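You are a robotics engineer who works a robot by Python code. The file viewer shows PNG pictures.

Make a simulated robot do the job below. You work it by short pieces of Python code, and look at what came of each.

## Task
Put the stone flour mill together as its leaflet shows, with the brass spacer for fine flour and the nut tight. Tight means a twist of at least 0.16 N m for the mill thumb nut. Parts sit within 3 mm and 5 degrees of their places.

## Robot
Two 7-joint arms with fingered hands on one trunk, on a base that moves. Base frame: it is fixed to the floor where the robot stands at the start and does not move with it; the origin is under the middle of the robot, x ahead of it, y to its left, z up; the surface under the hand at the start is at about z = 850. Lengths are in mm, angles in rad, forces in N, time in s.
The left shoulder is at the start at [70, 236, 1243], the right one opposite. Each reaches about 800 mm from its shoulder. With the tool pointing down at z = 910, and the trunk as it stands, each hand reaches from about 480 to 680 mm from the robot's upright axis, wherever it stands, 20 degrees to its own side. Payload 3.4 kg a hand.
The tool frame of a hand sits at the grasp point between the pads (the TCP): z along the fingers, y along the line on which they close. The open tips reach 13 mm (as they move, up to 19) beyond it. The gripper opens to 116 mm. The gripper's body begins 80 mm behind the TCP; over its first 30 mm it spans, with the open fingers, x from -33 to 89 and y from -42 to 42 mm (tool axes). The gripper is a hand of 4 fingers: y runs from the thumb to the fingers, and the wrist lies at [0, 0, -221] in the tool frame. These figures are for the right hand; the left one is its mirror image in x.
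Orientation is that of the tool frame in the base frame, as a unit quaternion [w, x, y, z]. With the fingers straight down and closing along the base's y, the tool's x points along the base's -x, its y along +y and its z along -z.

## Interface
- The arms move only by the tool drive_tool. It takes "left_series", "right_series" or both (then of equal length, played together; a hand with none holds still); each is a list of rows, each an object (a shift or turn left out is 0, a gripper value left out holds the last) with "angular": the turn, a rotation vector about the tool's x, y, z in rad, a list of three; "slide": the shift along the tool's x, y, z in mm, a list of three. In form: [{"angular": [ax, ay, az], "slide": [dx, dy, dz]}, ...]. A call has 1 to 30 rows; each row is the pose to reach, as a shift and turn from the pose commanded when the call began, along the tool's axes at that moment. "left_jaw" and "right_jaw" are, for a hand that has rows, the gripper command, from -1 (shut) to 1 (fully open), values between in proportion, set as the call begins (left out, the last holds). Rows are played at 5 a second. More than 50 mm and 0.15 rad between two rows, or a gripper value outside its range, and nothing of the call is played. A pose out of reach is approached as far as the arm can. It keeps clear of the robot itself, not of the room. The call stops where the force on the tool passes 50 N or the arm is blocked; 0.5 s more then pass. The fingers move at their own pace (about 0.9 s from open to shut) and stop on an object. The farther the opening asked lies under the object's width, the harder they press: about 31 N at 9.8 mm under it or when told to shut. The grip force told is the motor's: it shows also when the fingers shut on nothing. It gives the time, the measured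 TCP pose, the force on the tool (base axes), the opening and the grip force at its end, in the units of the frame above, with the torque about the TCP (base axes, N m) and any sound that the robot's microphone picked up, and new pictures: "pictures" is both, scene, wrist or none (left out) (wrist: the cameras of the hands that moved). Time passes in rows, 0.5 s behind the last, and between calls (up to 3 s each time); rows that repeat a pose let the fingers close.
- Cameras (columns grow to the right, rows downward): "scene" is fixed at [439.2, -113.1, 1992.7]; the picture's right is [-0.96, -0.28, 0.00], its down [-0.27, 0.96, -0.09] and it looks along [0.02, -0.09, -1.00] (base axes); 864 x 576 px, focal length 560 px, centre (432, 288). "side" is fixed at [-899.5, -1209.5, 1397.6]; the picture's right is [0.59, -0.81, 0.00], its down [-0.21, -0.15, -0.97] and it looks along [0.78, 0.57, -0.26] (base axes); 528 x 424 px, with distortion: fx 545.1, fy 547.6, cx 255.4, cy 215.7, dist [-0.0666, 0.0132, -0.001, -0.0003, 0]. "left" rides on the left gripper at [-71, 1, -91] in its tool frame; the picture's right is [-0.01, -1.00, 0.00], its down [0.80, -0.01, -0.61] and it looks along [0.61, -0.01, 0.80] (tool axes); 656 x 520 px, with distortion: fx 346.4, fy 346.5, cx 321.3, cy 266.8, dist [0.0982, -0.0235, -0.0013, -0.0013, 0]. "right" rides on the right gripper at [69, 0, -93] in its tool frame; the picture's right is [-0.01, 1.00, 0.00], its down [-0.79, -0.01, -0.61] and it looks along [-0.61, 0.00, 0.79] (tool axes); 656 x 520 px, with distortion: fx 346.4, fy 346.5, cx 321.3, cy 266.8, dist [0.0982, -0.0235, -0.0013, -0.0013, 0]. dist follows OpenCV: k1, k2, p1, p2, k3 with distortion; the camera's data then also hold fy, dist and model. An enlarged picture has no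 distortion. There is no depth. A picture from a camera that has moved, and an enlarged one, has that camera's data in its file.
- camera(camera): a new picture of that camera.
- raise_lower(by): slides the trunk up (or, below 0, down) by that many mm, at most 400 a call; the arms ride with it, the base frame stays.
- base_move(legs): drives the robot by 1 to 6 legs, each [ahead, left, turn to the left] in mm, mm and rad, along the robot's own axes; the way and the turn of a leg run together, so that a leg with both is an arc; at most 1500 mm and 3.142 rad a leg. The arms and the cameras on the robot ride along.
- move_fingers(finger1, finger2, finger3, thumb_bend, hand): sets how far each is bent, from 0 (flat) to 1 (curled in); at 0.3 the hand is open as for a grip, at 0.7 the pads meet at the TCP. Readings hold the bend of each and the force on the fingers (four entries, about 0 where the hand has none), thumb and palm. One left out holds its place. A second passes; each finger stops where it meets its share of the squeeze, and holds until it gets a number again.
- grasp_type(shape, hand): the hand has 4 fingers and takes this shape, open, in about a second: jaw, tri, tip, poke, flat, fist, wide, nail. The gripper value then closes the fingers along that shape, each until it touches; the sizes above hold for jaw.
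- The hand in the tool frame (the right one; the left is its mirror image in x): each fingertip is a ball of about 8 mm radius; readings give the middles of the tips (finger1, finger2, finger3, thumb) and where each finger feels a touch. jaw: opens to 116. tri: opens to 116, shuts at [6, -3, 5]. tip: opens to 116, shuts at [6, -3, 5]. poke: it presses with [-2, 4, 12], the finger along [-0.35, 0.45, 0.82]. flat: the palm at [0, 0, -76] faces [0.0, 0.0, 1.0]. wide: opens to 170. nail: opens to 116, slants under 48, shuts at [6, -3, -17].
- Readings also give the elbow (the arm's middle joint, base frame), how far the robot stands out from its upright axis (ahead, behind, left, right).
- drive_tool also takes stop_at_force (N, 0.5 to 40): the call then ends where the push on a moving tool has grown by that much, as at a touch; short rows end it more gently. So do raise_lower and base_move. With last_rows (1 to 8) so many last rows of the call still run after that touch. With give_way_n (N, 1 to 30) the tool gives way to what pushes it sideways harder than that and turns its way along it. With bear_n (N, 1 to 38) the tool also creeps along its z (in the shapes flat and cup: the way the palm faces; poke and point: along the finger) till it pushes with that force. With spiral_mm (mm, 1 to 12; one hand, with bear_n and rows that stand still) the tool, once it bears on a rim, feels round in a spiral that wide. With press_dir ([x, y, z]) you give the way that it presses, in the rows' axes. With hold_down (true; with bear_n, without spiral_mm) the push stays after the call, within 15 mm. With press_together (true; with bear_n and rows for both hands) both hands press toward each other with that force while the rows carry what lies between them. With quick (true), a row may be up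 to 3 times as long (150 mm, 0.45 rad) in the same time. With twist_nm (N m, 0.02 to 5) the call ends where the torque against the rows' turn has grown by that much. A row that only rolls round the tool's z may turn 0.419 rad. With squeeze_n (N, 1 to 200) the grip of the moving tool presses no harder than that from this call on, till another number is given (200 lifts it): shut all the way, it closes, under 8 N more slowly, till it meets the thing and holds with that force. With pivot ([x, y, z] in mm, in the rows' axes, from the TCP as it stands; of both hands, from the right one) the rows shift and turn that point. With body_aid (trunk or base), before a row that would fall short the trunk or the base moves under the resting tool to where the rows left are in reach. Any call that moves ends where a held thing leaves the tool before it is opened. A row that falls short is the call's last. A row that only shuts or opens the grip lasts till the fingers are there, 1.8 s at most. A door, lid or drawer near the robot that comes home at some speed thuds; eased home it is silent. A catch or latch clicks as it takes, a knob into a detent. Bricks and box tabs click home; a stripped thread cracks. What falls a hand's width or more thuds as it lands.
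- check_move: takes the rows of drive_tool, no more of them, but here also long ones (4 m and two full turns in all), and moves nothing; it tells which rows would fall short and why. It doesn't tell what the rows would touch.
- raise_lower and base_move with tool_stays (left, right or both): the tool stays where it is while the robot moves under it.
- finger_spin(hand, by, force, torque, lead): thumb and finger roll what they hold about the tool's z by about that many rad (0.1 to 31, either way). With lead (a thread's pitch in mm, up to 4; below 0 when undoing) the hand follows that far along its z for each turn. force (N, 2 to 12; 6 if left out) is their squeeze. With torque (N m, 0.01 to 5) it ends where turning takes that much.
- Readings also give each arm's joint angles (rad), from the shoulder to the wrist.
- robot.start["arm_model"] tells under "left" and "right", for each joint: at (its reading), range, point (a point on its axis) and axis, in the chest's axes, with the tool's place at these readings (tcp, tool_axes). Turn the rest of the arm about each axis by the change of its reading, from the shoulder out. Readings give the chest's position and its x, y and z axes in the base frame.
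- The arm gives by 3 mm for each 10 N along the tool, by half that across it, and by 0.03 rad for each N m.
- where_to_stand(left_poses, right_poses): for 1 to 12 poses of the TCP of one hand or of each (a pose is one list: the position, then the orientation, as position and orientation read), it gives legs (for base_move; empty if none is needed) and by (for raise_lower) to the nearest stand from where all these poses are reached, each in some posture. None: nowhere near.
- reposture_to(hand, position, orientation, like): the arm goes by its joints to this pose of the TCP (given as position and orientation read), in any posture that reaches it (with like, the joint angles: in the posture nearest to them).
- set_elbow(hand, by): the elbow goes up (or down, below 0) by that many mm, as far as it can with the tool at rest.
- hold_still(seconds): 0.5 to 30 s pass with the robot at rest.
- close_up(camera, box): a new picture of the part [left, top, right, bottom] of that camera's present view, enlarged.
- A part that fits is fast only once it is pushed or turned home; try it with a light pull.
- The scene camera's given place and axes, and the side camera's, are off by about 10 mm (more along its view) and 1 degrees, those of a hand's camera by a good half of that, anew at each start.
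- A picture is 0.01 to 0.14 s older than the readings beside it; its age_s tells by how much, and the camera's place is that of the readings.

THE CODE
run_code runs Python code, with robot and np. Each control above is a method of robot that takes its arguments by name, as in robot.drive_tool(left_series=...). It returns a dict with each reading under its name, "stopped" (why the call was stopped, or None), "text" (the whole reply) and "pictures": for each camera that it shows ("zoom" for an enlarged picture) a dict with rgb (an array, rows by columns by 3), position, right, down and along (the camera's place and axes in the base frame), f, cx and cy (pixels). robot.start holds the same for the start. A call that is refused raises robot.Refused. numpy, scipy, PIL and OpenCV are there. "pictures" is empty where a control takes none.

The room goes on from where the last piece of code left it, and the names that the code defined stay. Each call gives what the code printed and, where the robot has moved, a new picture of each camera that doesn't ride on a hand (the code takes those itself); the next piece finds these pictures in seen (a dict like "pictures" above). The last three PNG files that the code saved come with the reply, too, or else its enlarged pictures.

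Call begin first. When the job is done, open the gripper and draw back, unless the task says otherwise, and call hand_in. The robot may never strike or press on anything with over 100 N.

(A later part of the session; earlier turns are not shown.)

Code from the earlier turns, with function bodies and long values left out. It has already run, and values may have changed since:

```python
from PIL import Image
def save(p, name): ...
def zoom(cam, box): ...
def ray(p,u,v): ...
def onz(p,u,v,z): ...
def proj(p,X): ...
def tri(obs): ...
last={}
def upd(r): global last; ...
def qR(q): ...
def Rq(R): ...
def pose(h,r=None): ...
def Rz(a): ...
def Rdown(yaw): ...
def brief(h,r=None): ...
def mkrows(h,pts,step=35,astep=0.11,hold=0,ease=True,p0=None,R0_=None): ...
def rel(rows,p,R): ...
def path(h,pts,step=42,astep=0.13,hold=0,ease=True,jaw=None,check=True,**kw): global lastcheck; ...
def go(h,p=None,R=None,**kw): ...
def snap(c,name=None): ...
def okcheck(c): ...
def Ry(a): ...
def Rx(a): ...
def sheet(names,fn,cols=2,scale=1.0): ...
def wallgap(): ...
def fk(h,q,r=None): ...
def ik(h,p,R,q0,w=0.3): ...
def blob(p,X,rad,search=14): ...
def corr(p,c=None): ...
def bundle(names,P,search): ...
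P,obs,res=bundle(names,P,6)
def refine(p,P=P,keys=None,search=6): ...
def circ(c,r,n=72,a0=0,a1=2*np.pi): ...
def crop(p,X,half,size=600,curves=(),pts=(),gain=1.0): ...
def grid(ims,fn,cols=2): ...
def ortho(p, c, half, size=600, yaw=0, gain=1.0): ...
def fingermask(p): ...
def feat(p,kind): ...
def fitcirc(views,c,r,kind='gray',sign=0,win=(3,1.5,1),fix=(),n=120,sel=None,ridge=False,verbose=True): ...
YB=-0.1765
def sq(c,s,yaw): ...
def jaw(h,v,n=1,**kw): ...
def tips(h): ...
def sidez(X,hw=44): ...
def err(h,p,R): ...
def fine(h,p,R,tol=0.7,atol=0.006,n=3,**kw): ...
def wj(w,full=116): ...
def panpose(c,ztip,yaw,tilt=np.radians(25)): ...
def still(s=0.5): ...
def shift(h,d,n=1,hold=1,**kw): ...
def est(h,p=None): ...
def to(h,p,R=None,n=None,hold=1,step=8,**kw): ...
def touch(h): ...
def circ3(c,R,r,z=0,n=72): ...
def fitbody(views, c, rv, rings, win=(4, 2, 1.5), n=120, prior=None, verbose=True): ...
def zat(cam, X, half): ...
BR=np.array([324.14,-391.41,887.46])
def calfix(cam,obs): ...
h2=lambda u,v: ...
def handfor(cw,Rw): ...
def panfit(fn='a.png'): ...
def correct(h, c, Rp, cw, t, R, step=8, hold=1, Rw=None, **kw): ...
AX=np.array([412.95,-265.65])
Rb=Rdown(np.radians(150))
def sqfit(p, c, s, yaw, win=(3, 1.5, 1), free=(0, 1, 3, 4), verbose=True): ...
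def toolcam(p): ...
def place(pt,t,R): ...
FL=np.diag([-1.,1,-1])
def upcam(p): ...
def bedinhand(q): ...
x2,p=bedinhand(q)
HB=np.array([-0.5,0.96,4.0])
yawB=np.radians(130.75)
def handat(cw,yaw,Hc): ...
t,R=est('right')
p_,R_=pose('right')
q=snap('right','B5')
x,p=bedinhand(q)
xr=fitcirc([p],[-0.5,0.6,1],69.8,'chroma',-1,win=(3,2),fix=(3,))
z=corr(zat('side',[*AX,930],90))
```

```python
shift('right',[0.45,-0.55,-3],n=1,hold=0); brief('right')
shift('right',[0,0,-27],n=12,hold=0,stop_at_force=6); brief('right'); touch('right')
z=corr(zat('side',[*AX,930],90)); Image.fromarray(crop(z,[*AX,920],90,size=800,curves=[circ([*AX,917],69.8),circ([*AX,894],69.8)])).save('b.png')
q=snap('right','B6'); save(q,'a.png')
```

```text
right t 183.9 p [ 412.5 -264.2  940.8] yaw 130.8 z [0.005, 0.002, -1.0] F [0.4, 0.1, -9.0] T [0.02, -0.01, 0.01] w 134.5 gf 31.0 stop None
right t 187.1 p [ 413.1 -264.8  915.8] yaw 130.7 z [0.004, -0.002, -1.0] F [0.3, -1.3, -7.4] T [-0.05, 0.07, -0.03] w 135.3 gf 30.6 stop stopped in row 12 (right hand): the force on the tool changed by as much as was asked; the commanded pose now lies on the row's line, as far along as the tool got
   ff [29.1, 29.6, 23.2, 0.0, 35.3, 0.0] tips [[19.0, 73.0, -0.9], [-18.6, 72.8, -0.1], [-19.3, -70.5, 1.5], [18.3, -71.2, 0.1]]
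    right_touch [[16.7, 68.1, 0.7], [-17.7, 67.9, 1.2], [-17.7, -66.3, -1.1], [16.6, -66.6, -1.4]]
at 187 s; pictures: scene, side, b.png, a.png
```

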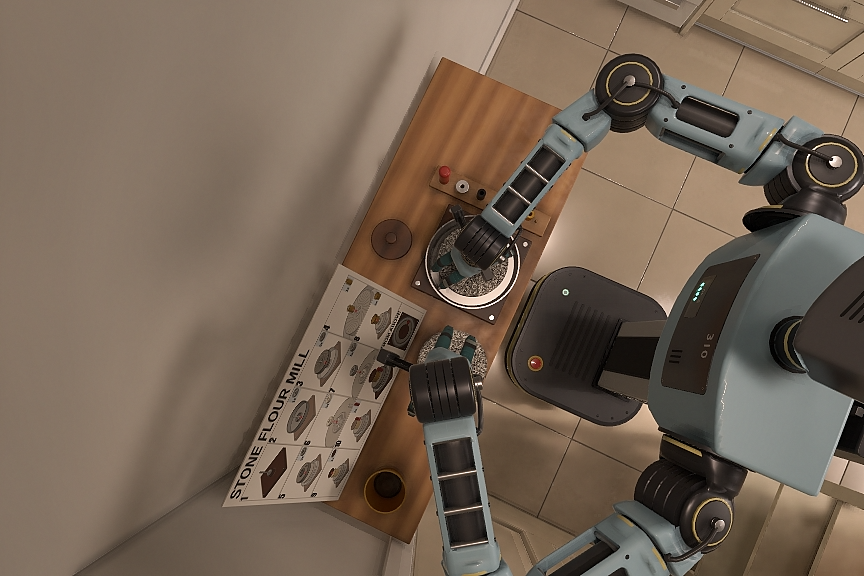

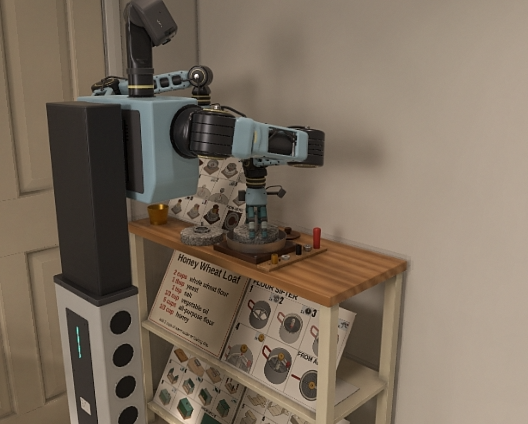

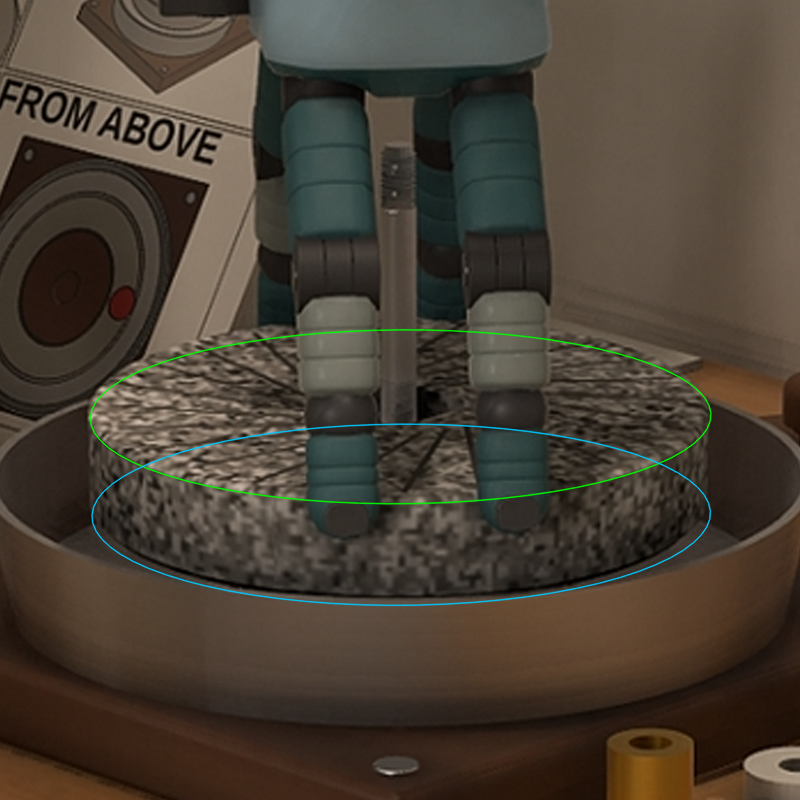

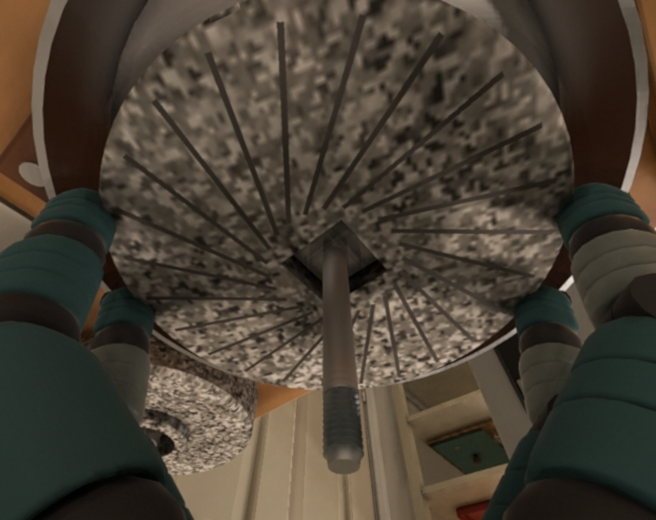

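```python
shift('right',[0,0,-2.5],n=2,hold=2); brief('right')
if last['right_ft_force'][2]<-3: shift('right',[0,0,-1.2],n=1,hold=2); brief('right')
jaw('right',0.8,3); brief('right'); touch('right')
shift('right',[0,0,40],n=5,stop_at_force=5); brief('right')
t,R=pose('right'); go('right',t+[0,0,75],R,step=30)
go('right',[400,-330,1050],Rdown(np.radians(130))@Ry(0.25),hold=1); pA=refine(snap('right','B7'))
z=corr(zat('side',[*AX,930],90)); zs=corr(zat('scene',[*AX,917],100))
save(z,'c.png')
grid([crop(v,[*AX,915],90,size=600,curves=[circ([*AX,917],69.8),sq([*AX,917],24.9,YB)]) for v in (z,pA)],'a.png')
```

```text
right t 188.5 p [ 413.1 -264.6  915.7] yaw 130.7 z [0.004, -0.002, -1.0] F [2.3, -0.4, -0.7] T [-0.09, 0.08, 0.05] w 135.4 gf 30.8 stop None
right t 190.9 p [ 412.2 -264.3  915.6] yaw 130.8 z [0.005, 0.002, -1.0] F [0.8, -1.0, 0.3] T [0.0, 0.0, -0.02] w 152.0 gf 0.1 stop None
   ff [0.1, 0.0, 0.0, 0.1, 0.0, 0.0] tips [[18.8, 85.4, -7.1], [-20.0, 84.1, -7.0], [-18.8, -83.6, -7.0], [17.6, -83.7, -6.0]]
right t 193.1 p [ 413.6 -264.7  955. ] yaw 130.8 z [0.005, 0.002, -1.0] F [0.3, 0.2, 0.4] T [0.03, 0.03, 0.01] w 152.0 gf 0.0 stop None
at 196 s; pictures: scene, side, c.png, a.png
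```

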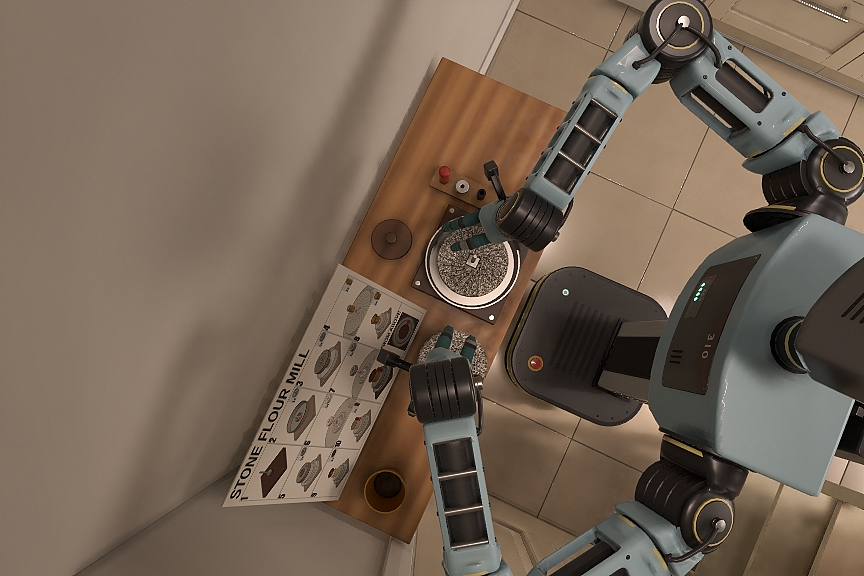

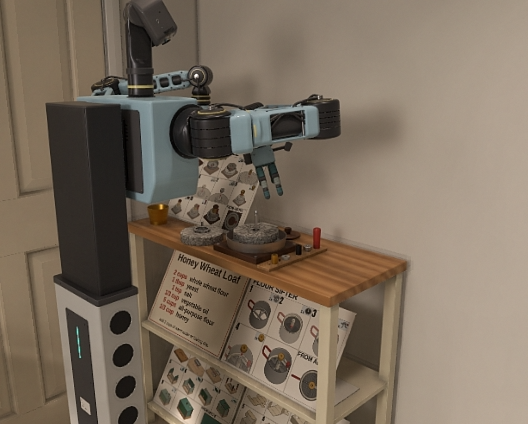

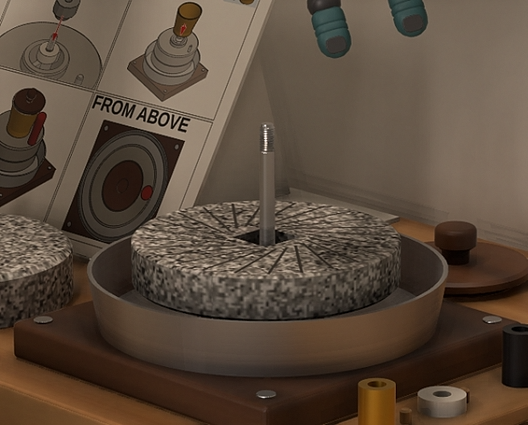

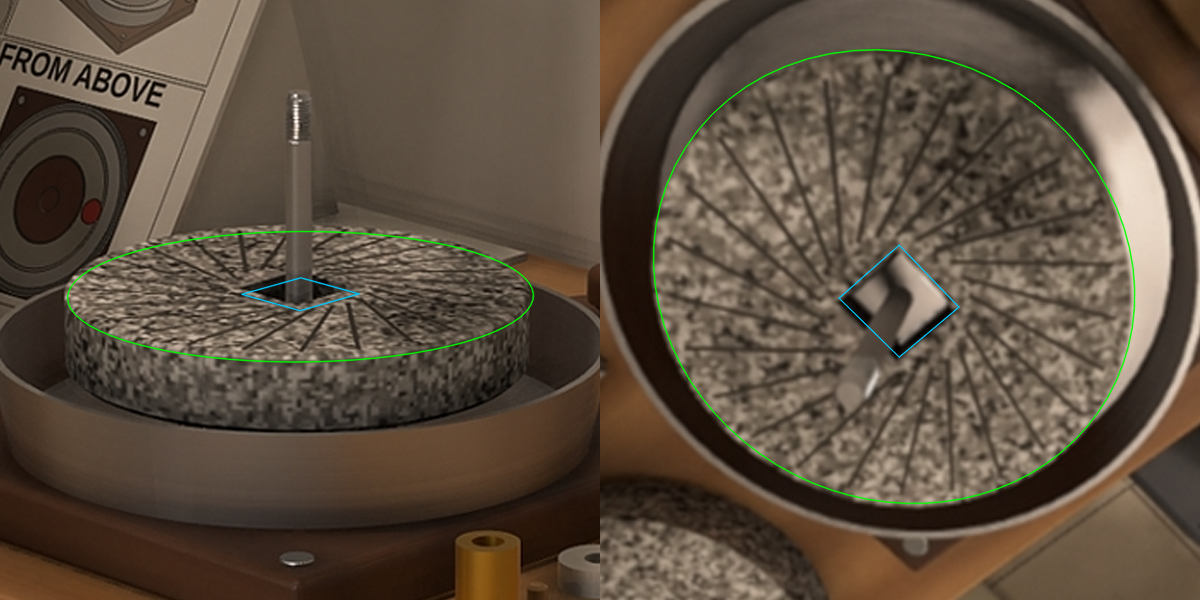

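```python
go('right',[330,-450,1040],Rdown(np.radians(170)))
upd(robot.grasp_type(shape='jaw',hand='right'))
go('right',[370,-400,960],Rdown(np.radians(170))@Ry(0.35),hold=1); pA=refine(snap('right','S1')); zA=zoom('right',[220,0,440,260])
zc=corr(zat('side',[400,-402,880],20)); zd=corr(zat('side',[470,-414,885],20))
go('right',[330,-520,1040],Rdown(np.radians(170)),hold=1)
zs=corr(zat('scene',[420,-405,880],20))
save(pA,'a.png'); save(zs,'b.png')
NUT=P['nut'].copy(); WA=P['wash'].copy()
grid([crop(zc,BR-[0,0,14],25,size=450,curves=[circ(BR,9),circ(BR,4.7),circ([*BR[:2],860],9)]),crop(zc,WA-[0,0,5],25,size=450,curves=[circ(WA,12),circ(WA,4.7),circ([*WA[:2],860],12)]),crop(zd,NUT-[0,0,8],25,size=450,curves=[circ(NUT,13),circ(NUT,4),circ([*NUT[:2],860],10)])],'c.png',3)
```

```text
at 203 s; pictures: scene, side, a.png, b.png, c.png
```

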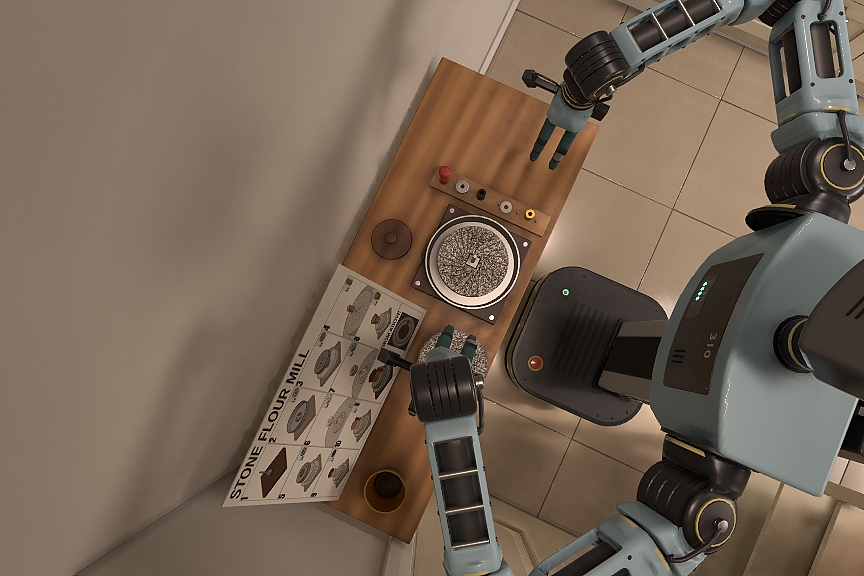

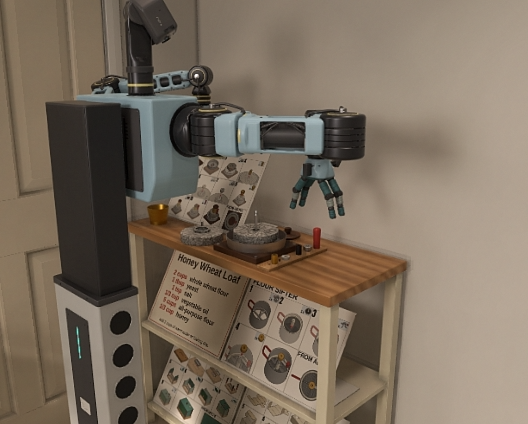

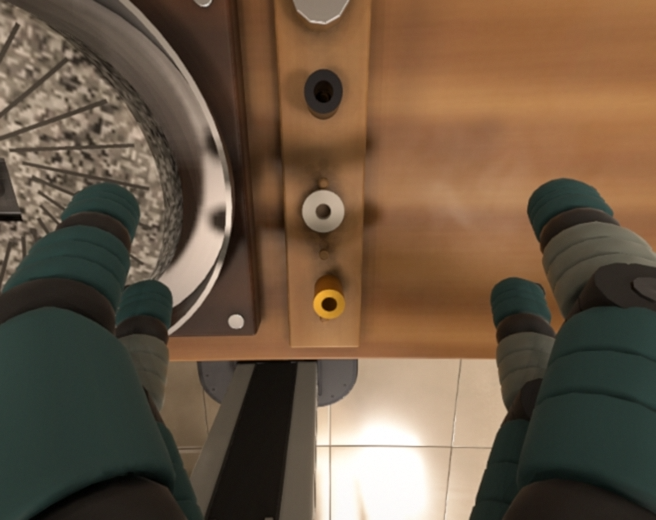

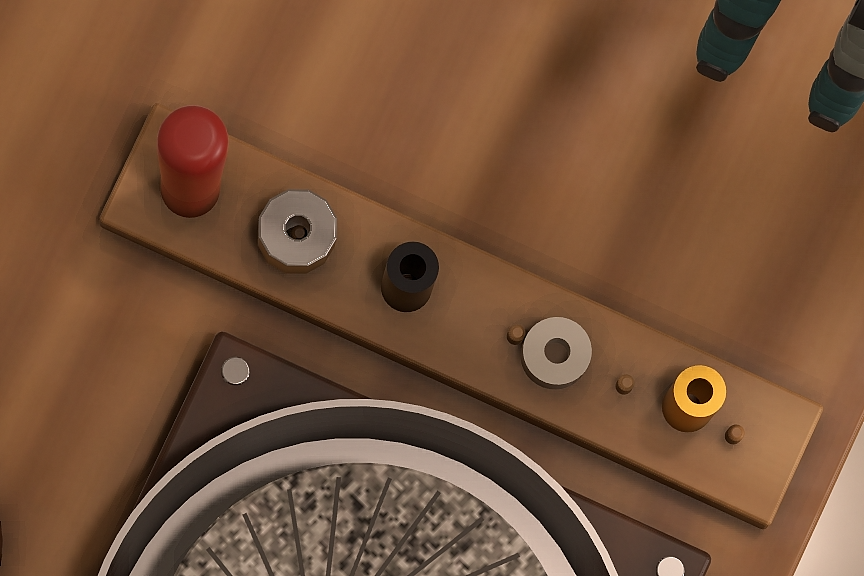

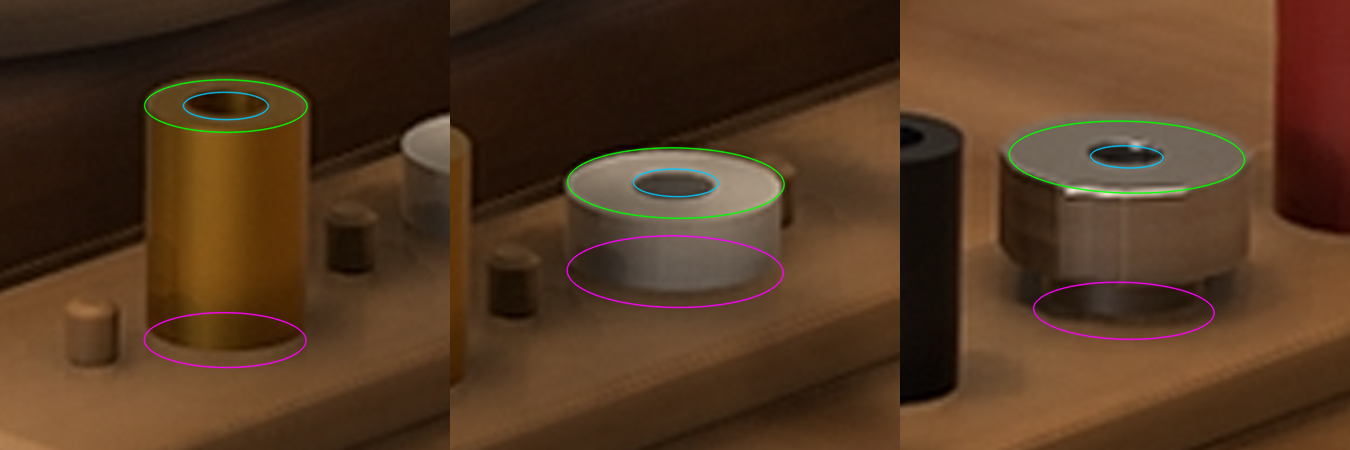

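```python
Y170=np.radians(170); HP=np.array([-19.,0,0])
BR=np.array([324.2,-391.4,888.0])
def ringinhand(q,c,rings,win=(3,1.5,1),fix=(2,3)):
    p=upcam(q); out=[]
    for r,kind,sign,sel in rings: out.append(fitcirc([p],c,r,kind,sign,win=win,fix=fix,sel=sel))
    return out,p
tg=handat([BR[0],BR[1],886],Y170,HP)
go('right',tg+[0,0,90],Rdown(Y170),jaw=wj(36)); go('right',tg+[0,0,25],Rdown(Y170),step=20); to('right',tg+[0,0,25],Rdown(Y170))
q=snap('right'); t,R=est('right',q); c0=FL@R.T@(BR-t); print(t,c0)
o,p=ringinhand(q,c0,[(9,'gray',-1,None),(4.5,'gray',1,None)])
Image.fromarray(crop(p,c0,40,size=700,curves=[circ(o[0],9),circ(o[1],4.5)],pts=[[-19,0,c0[2]],[-19,0,-5]])).save('a.png')
```

```text
[ 304.81 -387.58  911.83] [-19.77   0.42 -23.81]
  circle [-20.15  -0.79 -23.81   9.  ] n 86 med 0.34
  circle [-19.39   1.22 -23.81   4.5 ] n 120 med 0.0
at 207 s; pictures: scene, side, a.png
```

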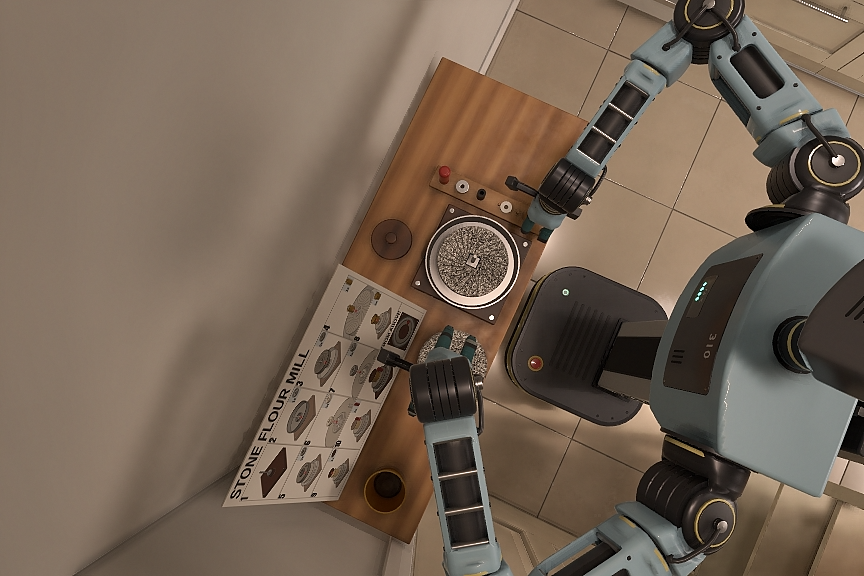

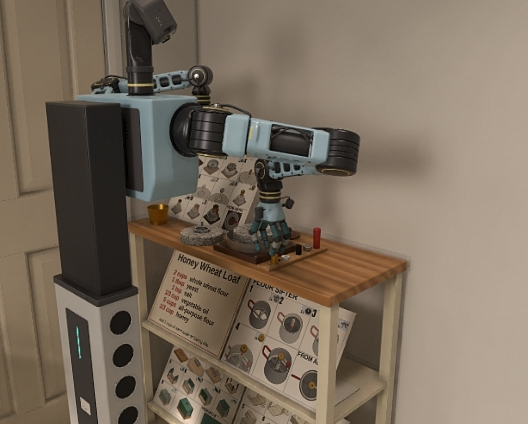

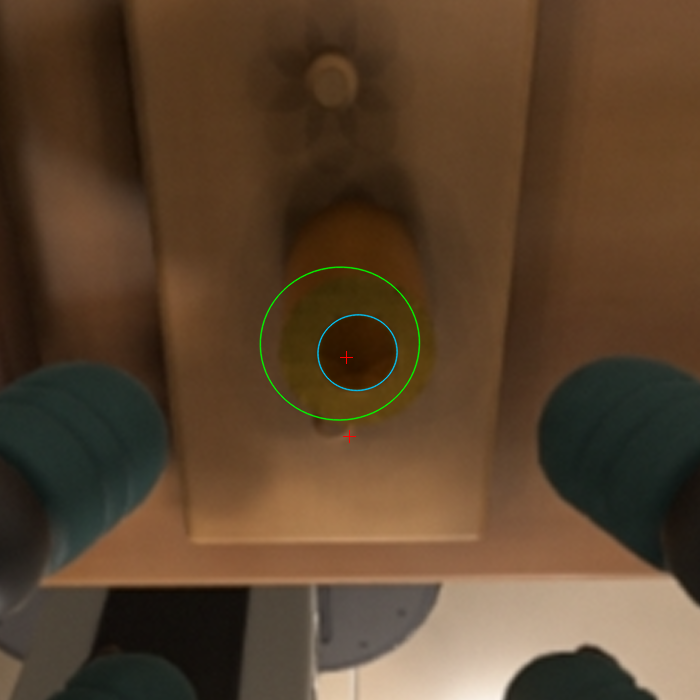

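```python
def shift_up(h,d,**kw):
    # d in the hand's own z-up frame
    return shift(h,pose(h)[1]@FL@np.array(d,float),**kw)
shift_up('right',[-0.4,0.85,0],n=1,hold=0); shift('right',[0,0,-25.8],n=6,stop_at_force=4); brief('right')
q=snap('right'); t,R=est('right',q); c0=FL@R.T@(BR-t); print(t,c0)
o,p=ringinhand(q,c0,[(4.5,'gray',1,None)])
im1=crop(p,c0,40,size=600,curves=[circ(o[0],9),circ(o[0],4.5)],pts=[[-19,0,c0[2]],[-19,0,-5]],gain=1.5)
if abs(o[0][0]+19)<1.5 and abs(o[0][1]-0.35)<1.2:
    jaw('right',wj(24),2); jaw('right',-1,4,squeeze_n=14); brief('right'); touch('right')
    q=snap('right'); o,p=ringinhand(q,c0,[(4.5,'gray',1,None)])
    grid([im1,crop(p,c0,40,size=600,curves=[circ(o[0],9),circ(o[0],4.5)],gain=1.5)],'a.png')
else: grid([im1],'a.png',1)
save(zat('side',BR,30),'b.png')
```

```text
right t 209.0 p [ 305.9 -390.2  885.6] yaw 169.8 z [0.0, 0.002, -1.0] F [0.1, -0.7, -0.1] T [0.0, 0.02, -0.04] w 36.5 gf 0.1 stop None
[ 305.09 -389.77  886.17] [-19.1   -1.79   1.81]
  circle [-19.94  -1.37   1.81   4.5 ] n 120 med 0.06
at 209 s; pictures: scene, side, a.png, b.png
```

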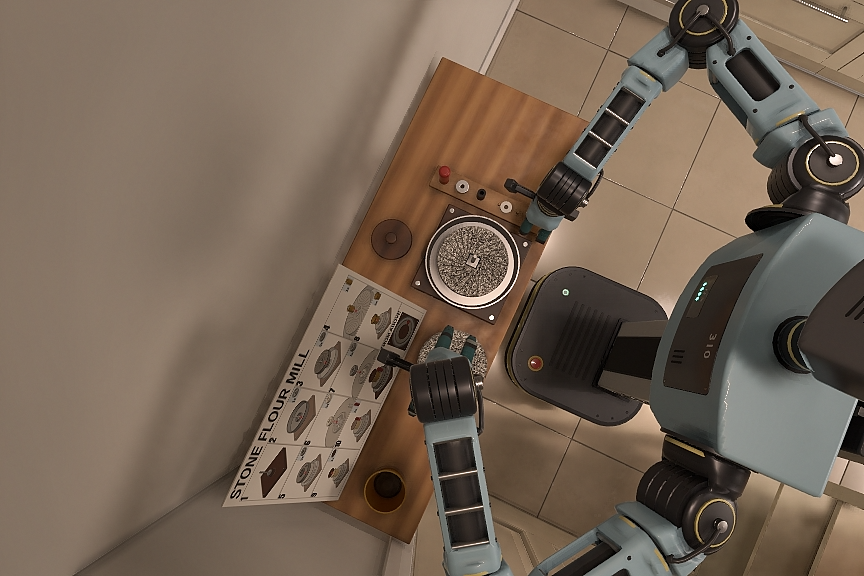

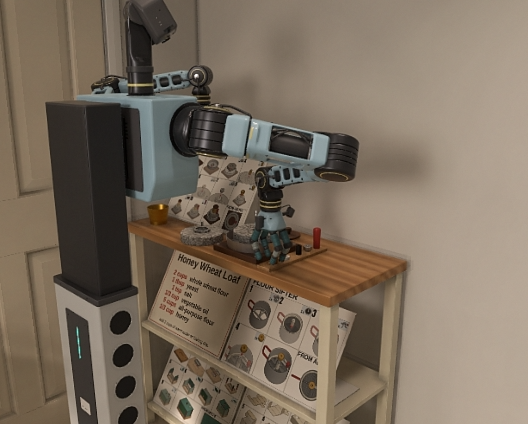

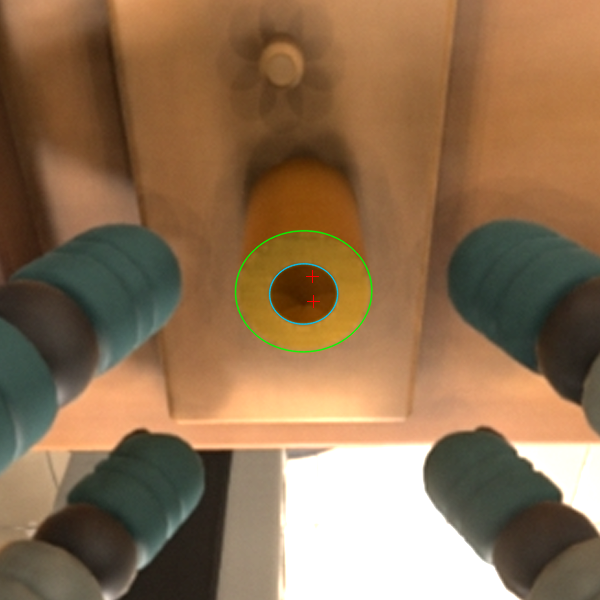

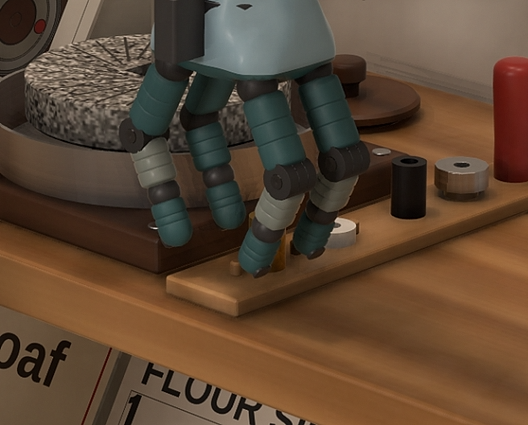

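```python
def servo_ring(Xw,goal,ring,n=5,tol=0.45,c0=None,h='right'):
    for i in range(n):
        q=snap(h); t,R=est(h,q); cc=FL@R.T@(Xw-t)
        if c0 is not None: cc=np.r_[c0[:2],cc[2] if i==0 else c0[2]]
        o,p=ringinhand(q,cc,[ring]); c0=o[0][:3]; e=c0[:2]-goal
        if np.linalg.norm(e)<tol or i==n-1: break
        shift_up(h,[e[0]*0.85,e[1]*0.85,0],n=1,hold=1); c0=c0-np.r_[e*0.85,0]
    return c0,p,e
c0,p,e=servo_ring(BR,np.array([-19,0.3]),(4.5,'gray',1,None))
im1=crop(p,c0,40,size=600,curves=[circ(c0,9),circ(c0,4.5)],pts=[[-19,0,c0[2]],[-19,0,-5]],gain=1.5)
if np.linalg.norm(e)<0.9:
    jaw('right',wj(24),2); jaw('right',-1,4,squeeze_n=14); brief('right'); touch('right')
    q=snap('right'); o,p=ringinhand(q,c0,[(4.5,'gray',1,None)])
    grid([im1,crop(p,c0,40,size=600,curves=[circ(o[0],9),circ(o[0],4.5)],gain=1.5)],'a.png')
else: grid([im1],'a.png',1)
```

```text
circle [-19.94  -1.36   1.81   4.5 ] n 120 med 0.06
  circle [-18.59  -0.35   1.81   4.5 ] n 120 med 0.01
  circle [-18.92   0.64   1.81   4.5 ] n 120 med 0.01
right t 212.7 p [ 306.  -388.5  886. ] yaw 169.8 z [0.0, 0.002, -1.0] F [0.1, 0.0, -0.2] T [0.0, 0.02, -0.03] w 8.8 gf 14.5 stop None
   ff [13.4, 0.1, 0.0, 0.0, 13.4, 0.0] tips [[19.2, 15.4, 3.8], [-19.3, 5.9, 4.2], [-18.2, -5.0, 3.9], [17.8, -12.1, 4.4]]
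    right_touch [[18.8, 10.1, 4.5], None, None, [19.1, -7.0, 3.9]]
  circle [-18.37   1.72   1.81   4.5 ] n 120 med 0.0
at 213 s; pictures: scene, side, a.png
```

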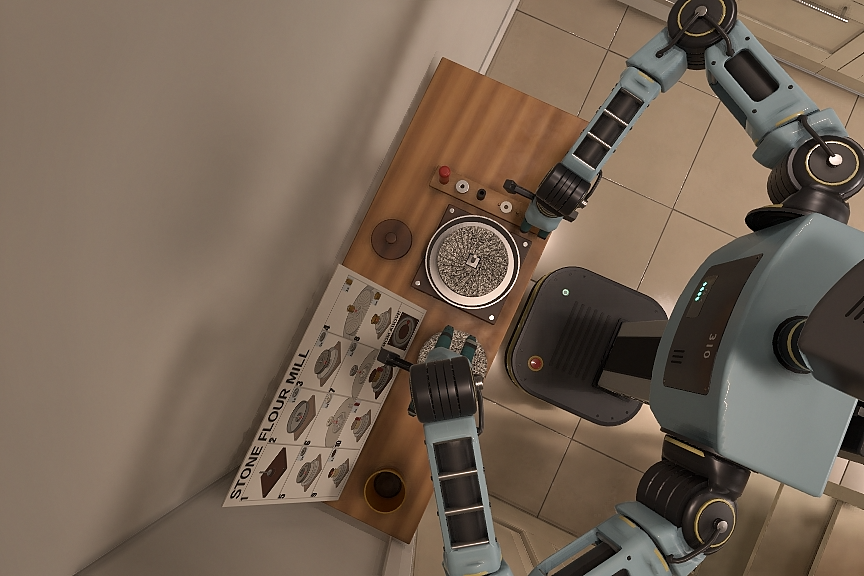

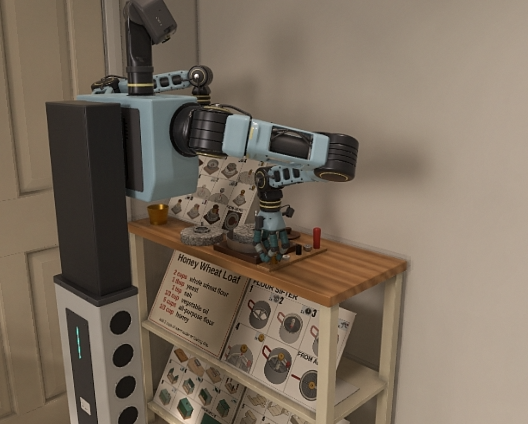

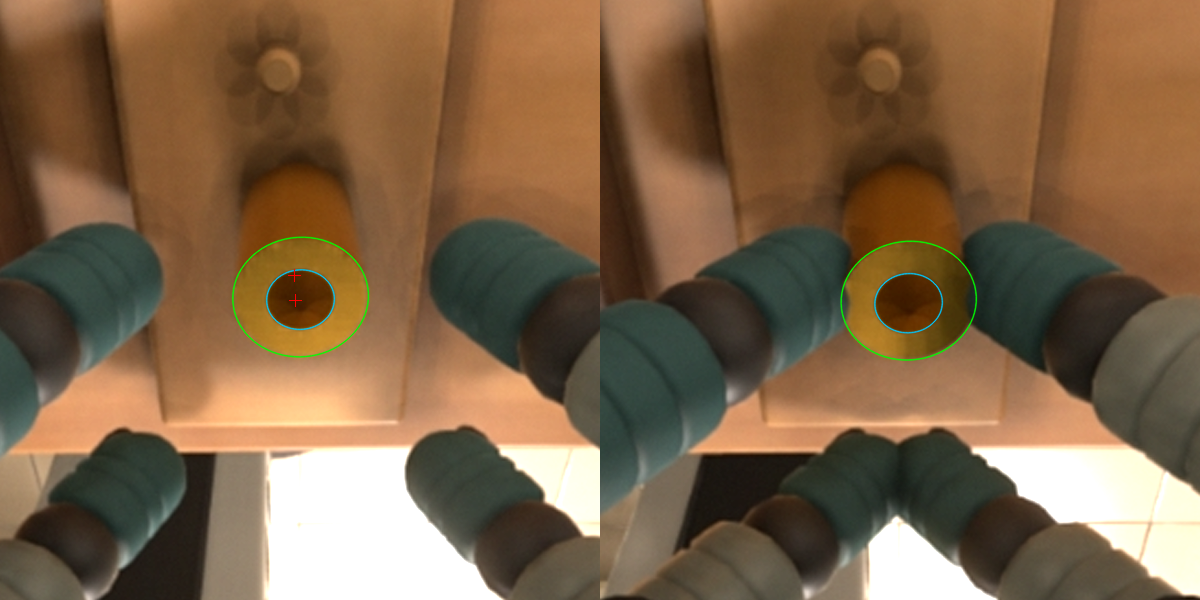

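```python
shift('right',[0,0,20],n=4,hold=0); brief('right')
t,R=pose('right'); go('right',[t[0],t[1],1020],R,step=30)
q=snap('right'); o,p=ringinhand(q,[-18.4,1.7,1.8],[(4.5,'gray',1,None)]); HS=o[0][:3]
Y130=np.radians(128)
tg=handat([*AX,979+7+26],Y130,HS)
go('right',tg+[0,0,10],Rdown(Y130),step=30); to('right',tg,Rdown(Y130)); brief('right'); touch('right')
def look2(X,half=25,curves=(),hc=None,gain=1.3,fn='a.png',size=650):
    z=corr(zat('side',X,half)); zr=corr(zat('right',X,half)); 
    grid([crop(z,X,half,size=size,curves=curves,gain=gain),crop(zr,X,half,size=size,gain=gain)],fn); return z,zr
z,zr=look2([*AX,990],30,curves=[np.array([[*AX,900],[*AX,1050]])])
```

```text
right t 214.0 p [ 306.8 -388.2  905.5] yaw 169.7 z [0.002, 0.004, -1.0] F [0.3, -0.7, -0.2] T [0.0, 0.01, 0.0] w 8.7 gf 13.3 stop None
  circle [-18.41   1.71   1.8    4.5 ] n 120 med 0.01
right t 219.4 p [ 403.5 -249.8 1009.7] yaw 127.8 z [-0.004, -0.003, -1.0] F [-0.5, 0.3, -1.5] T [0.02, 0.01, -0.04] w 8.2 gf 13.8 stop None
   ff [13.1, 0.0, 0.1, 0.0, 13.0, 0.0] tips [[19.2, 15.4, 3.8], [-19.3, 5.9, 4.2], [-18.2, -5.0, 3.9], [18.4, -13.0, 4.3]]
    right_touch [[17.8, 10.7, 4.4], None, None, [19.6, -7.7, 3.9]]
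at 219 s; pictures: scene, side, a.png
```

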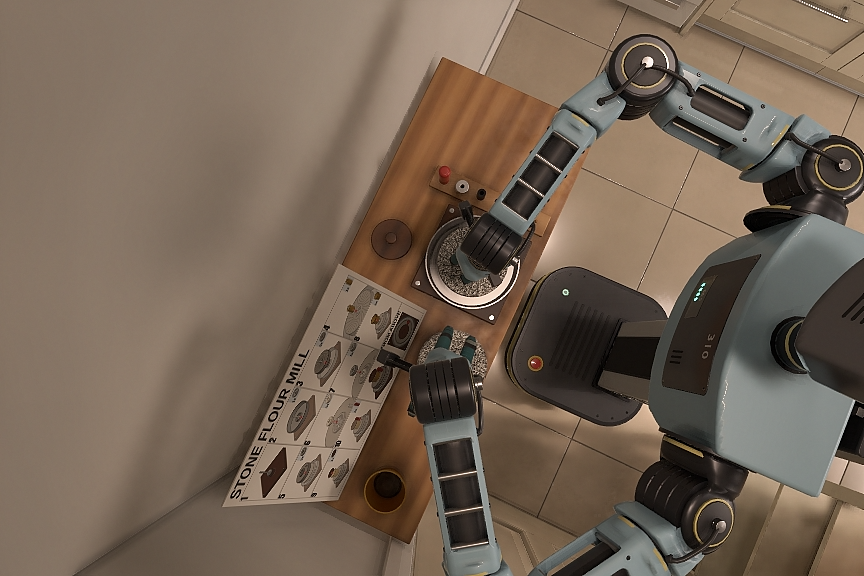

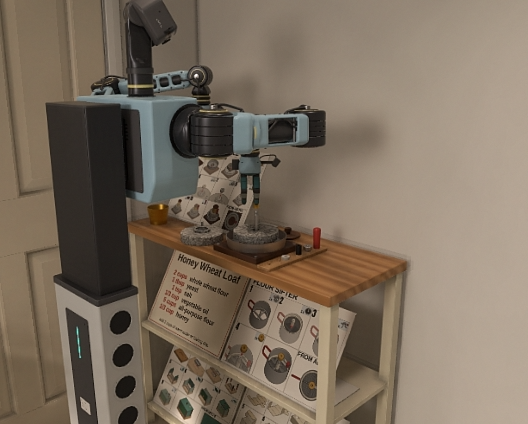

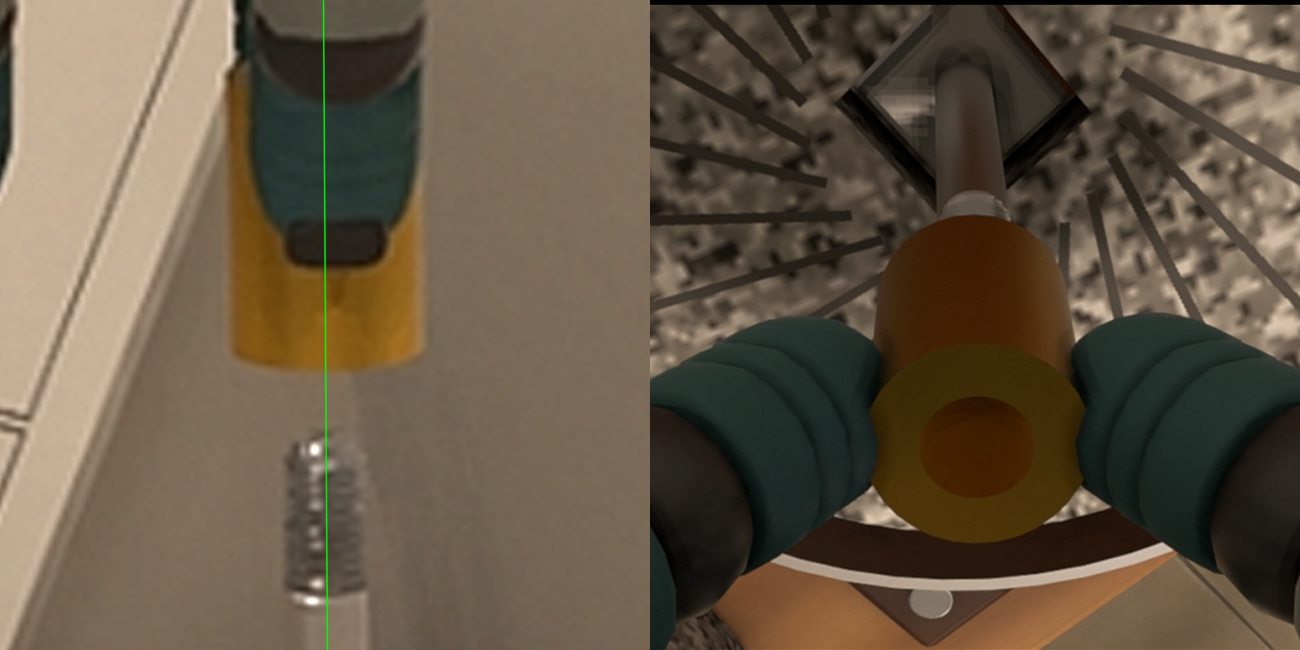

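```python
shift('right',[0,0,-4],n=2,hold=1,stop_at_force=3); brief('right')
z,zr=look2([*AX,985],30,curves=[np.array([[*AX,900],[*AX,1050]])],fn='a.png')
shift('right',[0,0,-12],n=8,hold=1,stop_at_force=3); brief('right')
z,zr=look2([*AX,985],30,curves=[np.array([[*AX,900],[*AX,1050]])],fn='b.png')
```

```text
right t 220.6 p [ 405.3 -248.6 1006.7] yaw 127.8 z [-0.002, -0.004, -1.0] F [-0.2, 0.0, -1.2] T [-0.01, 0.01, 0.0] w 8.2 gf 13.7 stop None
right t 222.6 p [ 403.  -249.3  994.1] yaw 127.7 z [-0.002, -0.004, -1.0] F [-0.7, -1.3, -0.5] T [-0.02, 0.0, 0.0] w 8.2 gf 13.9 stop None
at 223 s; pictures: scene, side, a.png, b.png
```

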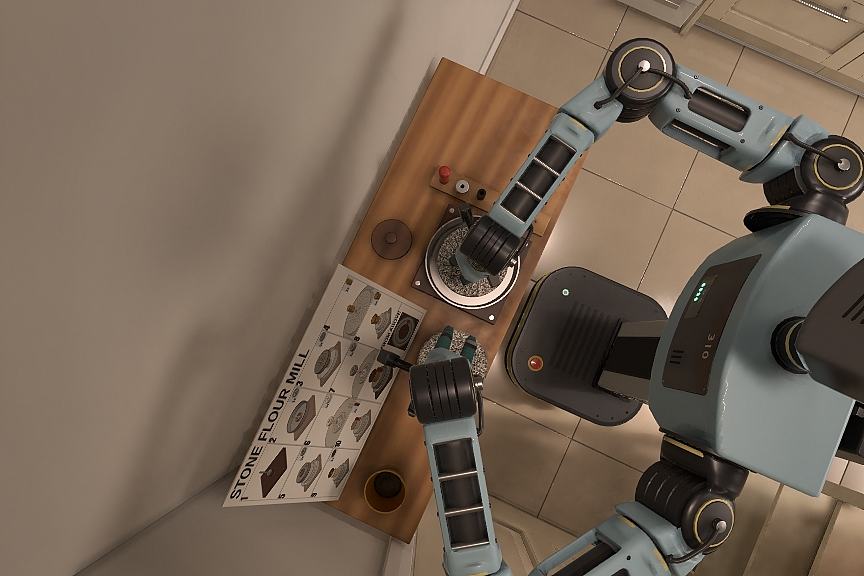

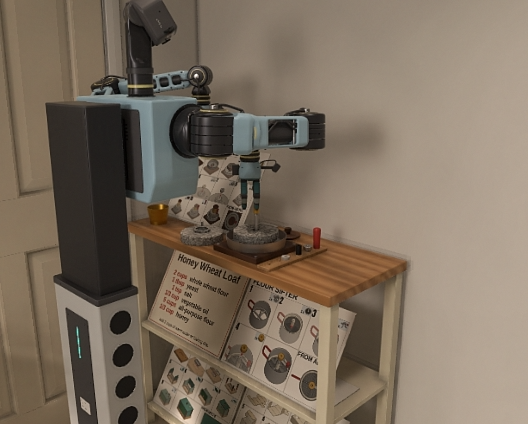

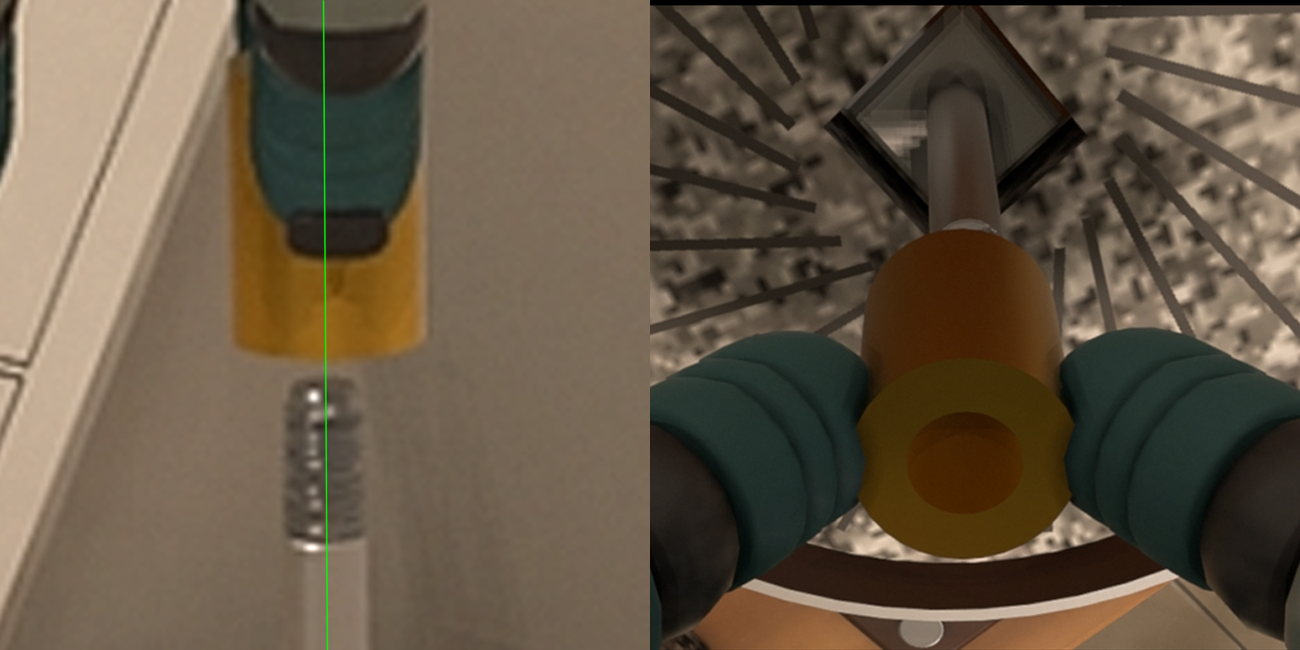

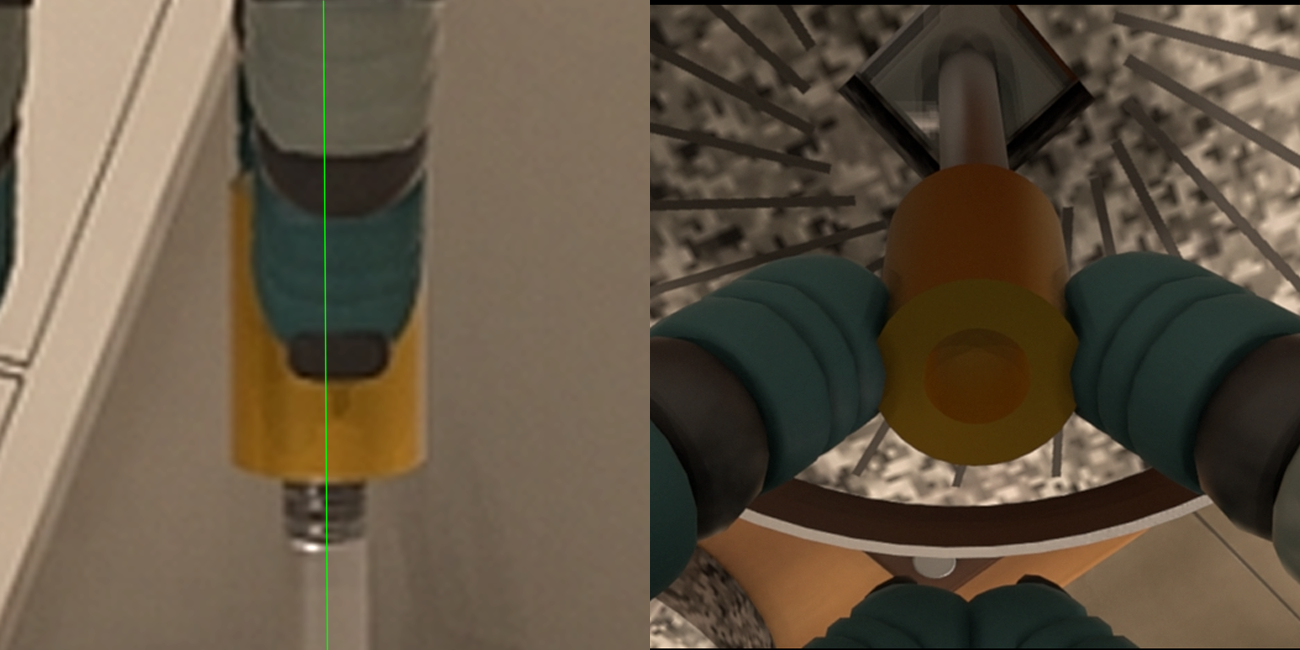

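```python
def relax(h,k=0.15,thr=1.0):
    F=np.array(last[h+'_ft_force']); F[2]=0
    if np.linalg.norm(F)>thr: shift(h,np.clip(F*k,-1,1),n=1,hold=1)
for dz in (-16,-16,-16,-14):
    shift('right',[0,0,dz],n=6,hold=2,stop_at_force=4); brief('right')
    if last['stopped']: break
    relax('right',0.25)
z,zr=look2([*AX,935],35,fn='a.png',curves=[circ([*AX,940],9)])
```

```text
right t 224.3 p [ 402.9 -249.4  978.5] yaw 127.7 z [-0.002, -0.004, -1.0] F [-2.0, -0.8, 0.1] T [-0.03, 0.01, -0.07] w 8.1 gf 14.1 stop None
right t 226.6 p [ 403.7 -249.3  962.5] yaw 127.7 z [-0.002, -0.004, -1.0] F [-1.9, -0.8, 0.7] T [-0.05, -0.02, 0.0] w 8.1 gf 13.8 stop None
right t 228.9 p [ 402.  -250.3  944.6] yaw 127.8 z [-0.002, -0.004, -1.0] F [0.0, 0.1, 0.0] T [0.03, 0.0, 0.0] w 8.1 gf 14.0 stop None
right t 230.9 p [ 403.2 -250.7  935.7] yaw 127.8 z [-0.002, -0.004, -1.0] F [0.4, 0.3, -0.8] T [0.01, -0.02, -0.01] w 8.2 gf 14.4 stop stopped in row 8 (right hand): the force on the tool changed by as much as was asked; the commanded pose now lies on the row's line, as far along as the tool got
at 231 s; pictures: scene, side, a.png
```

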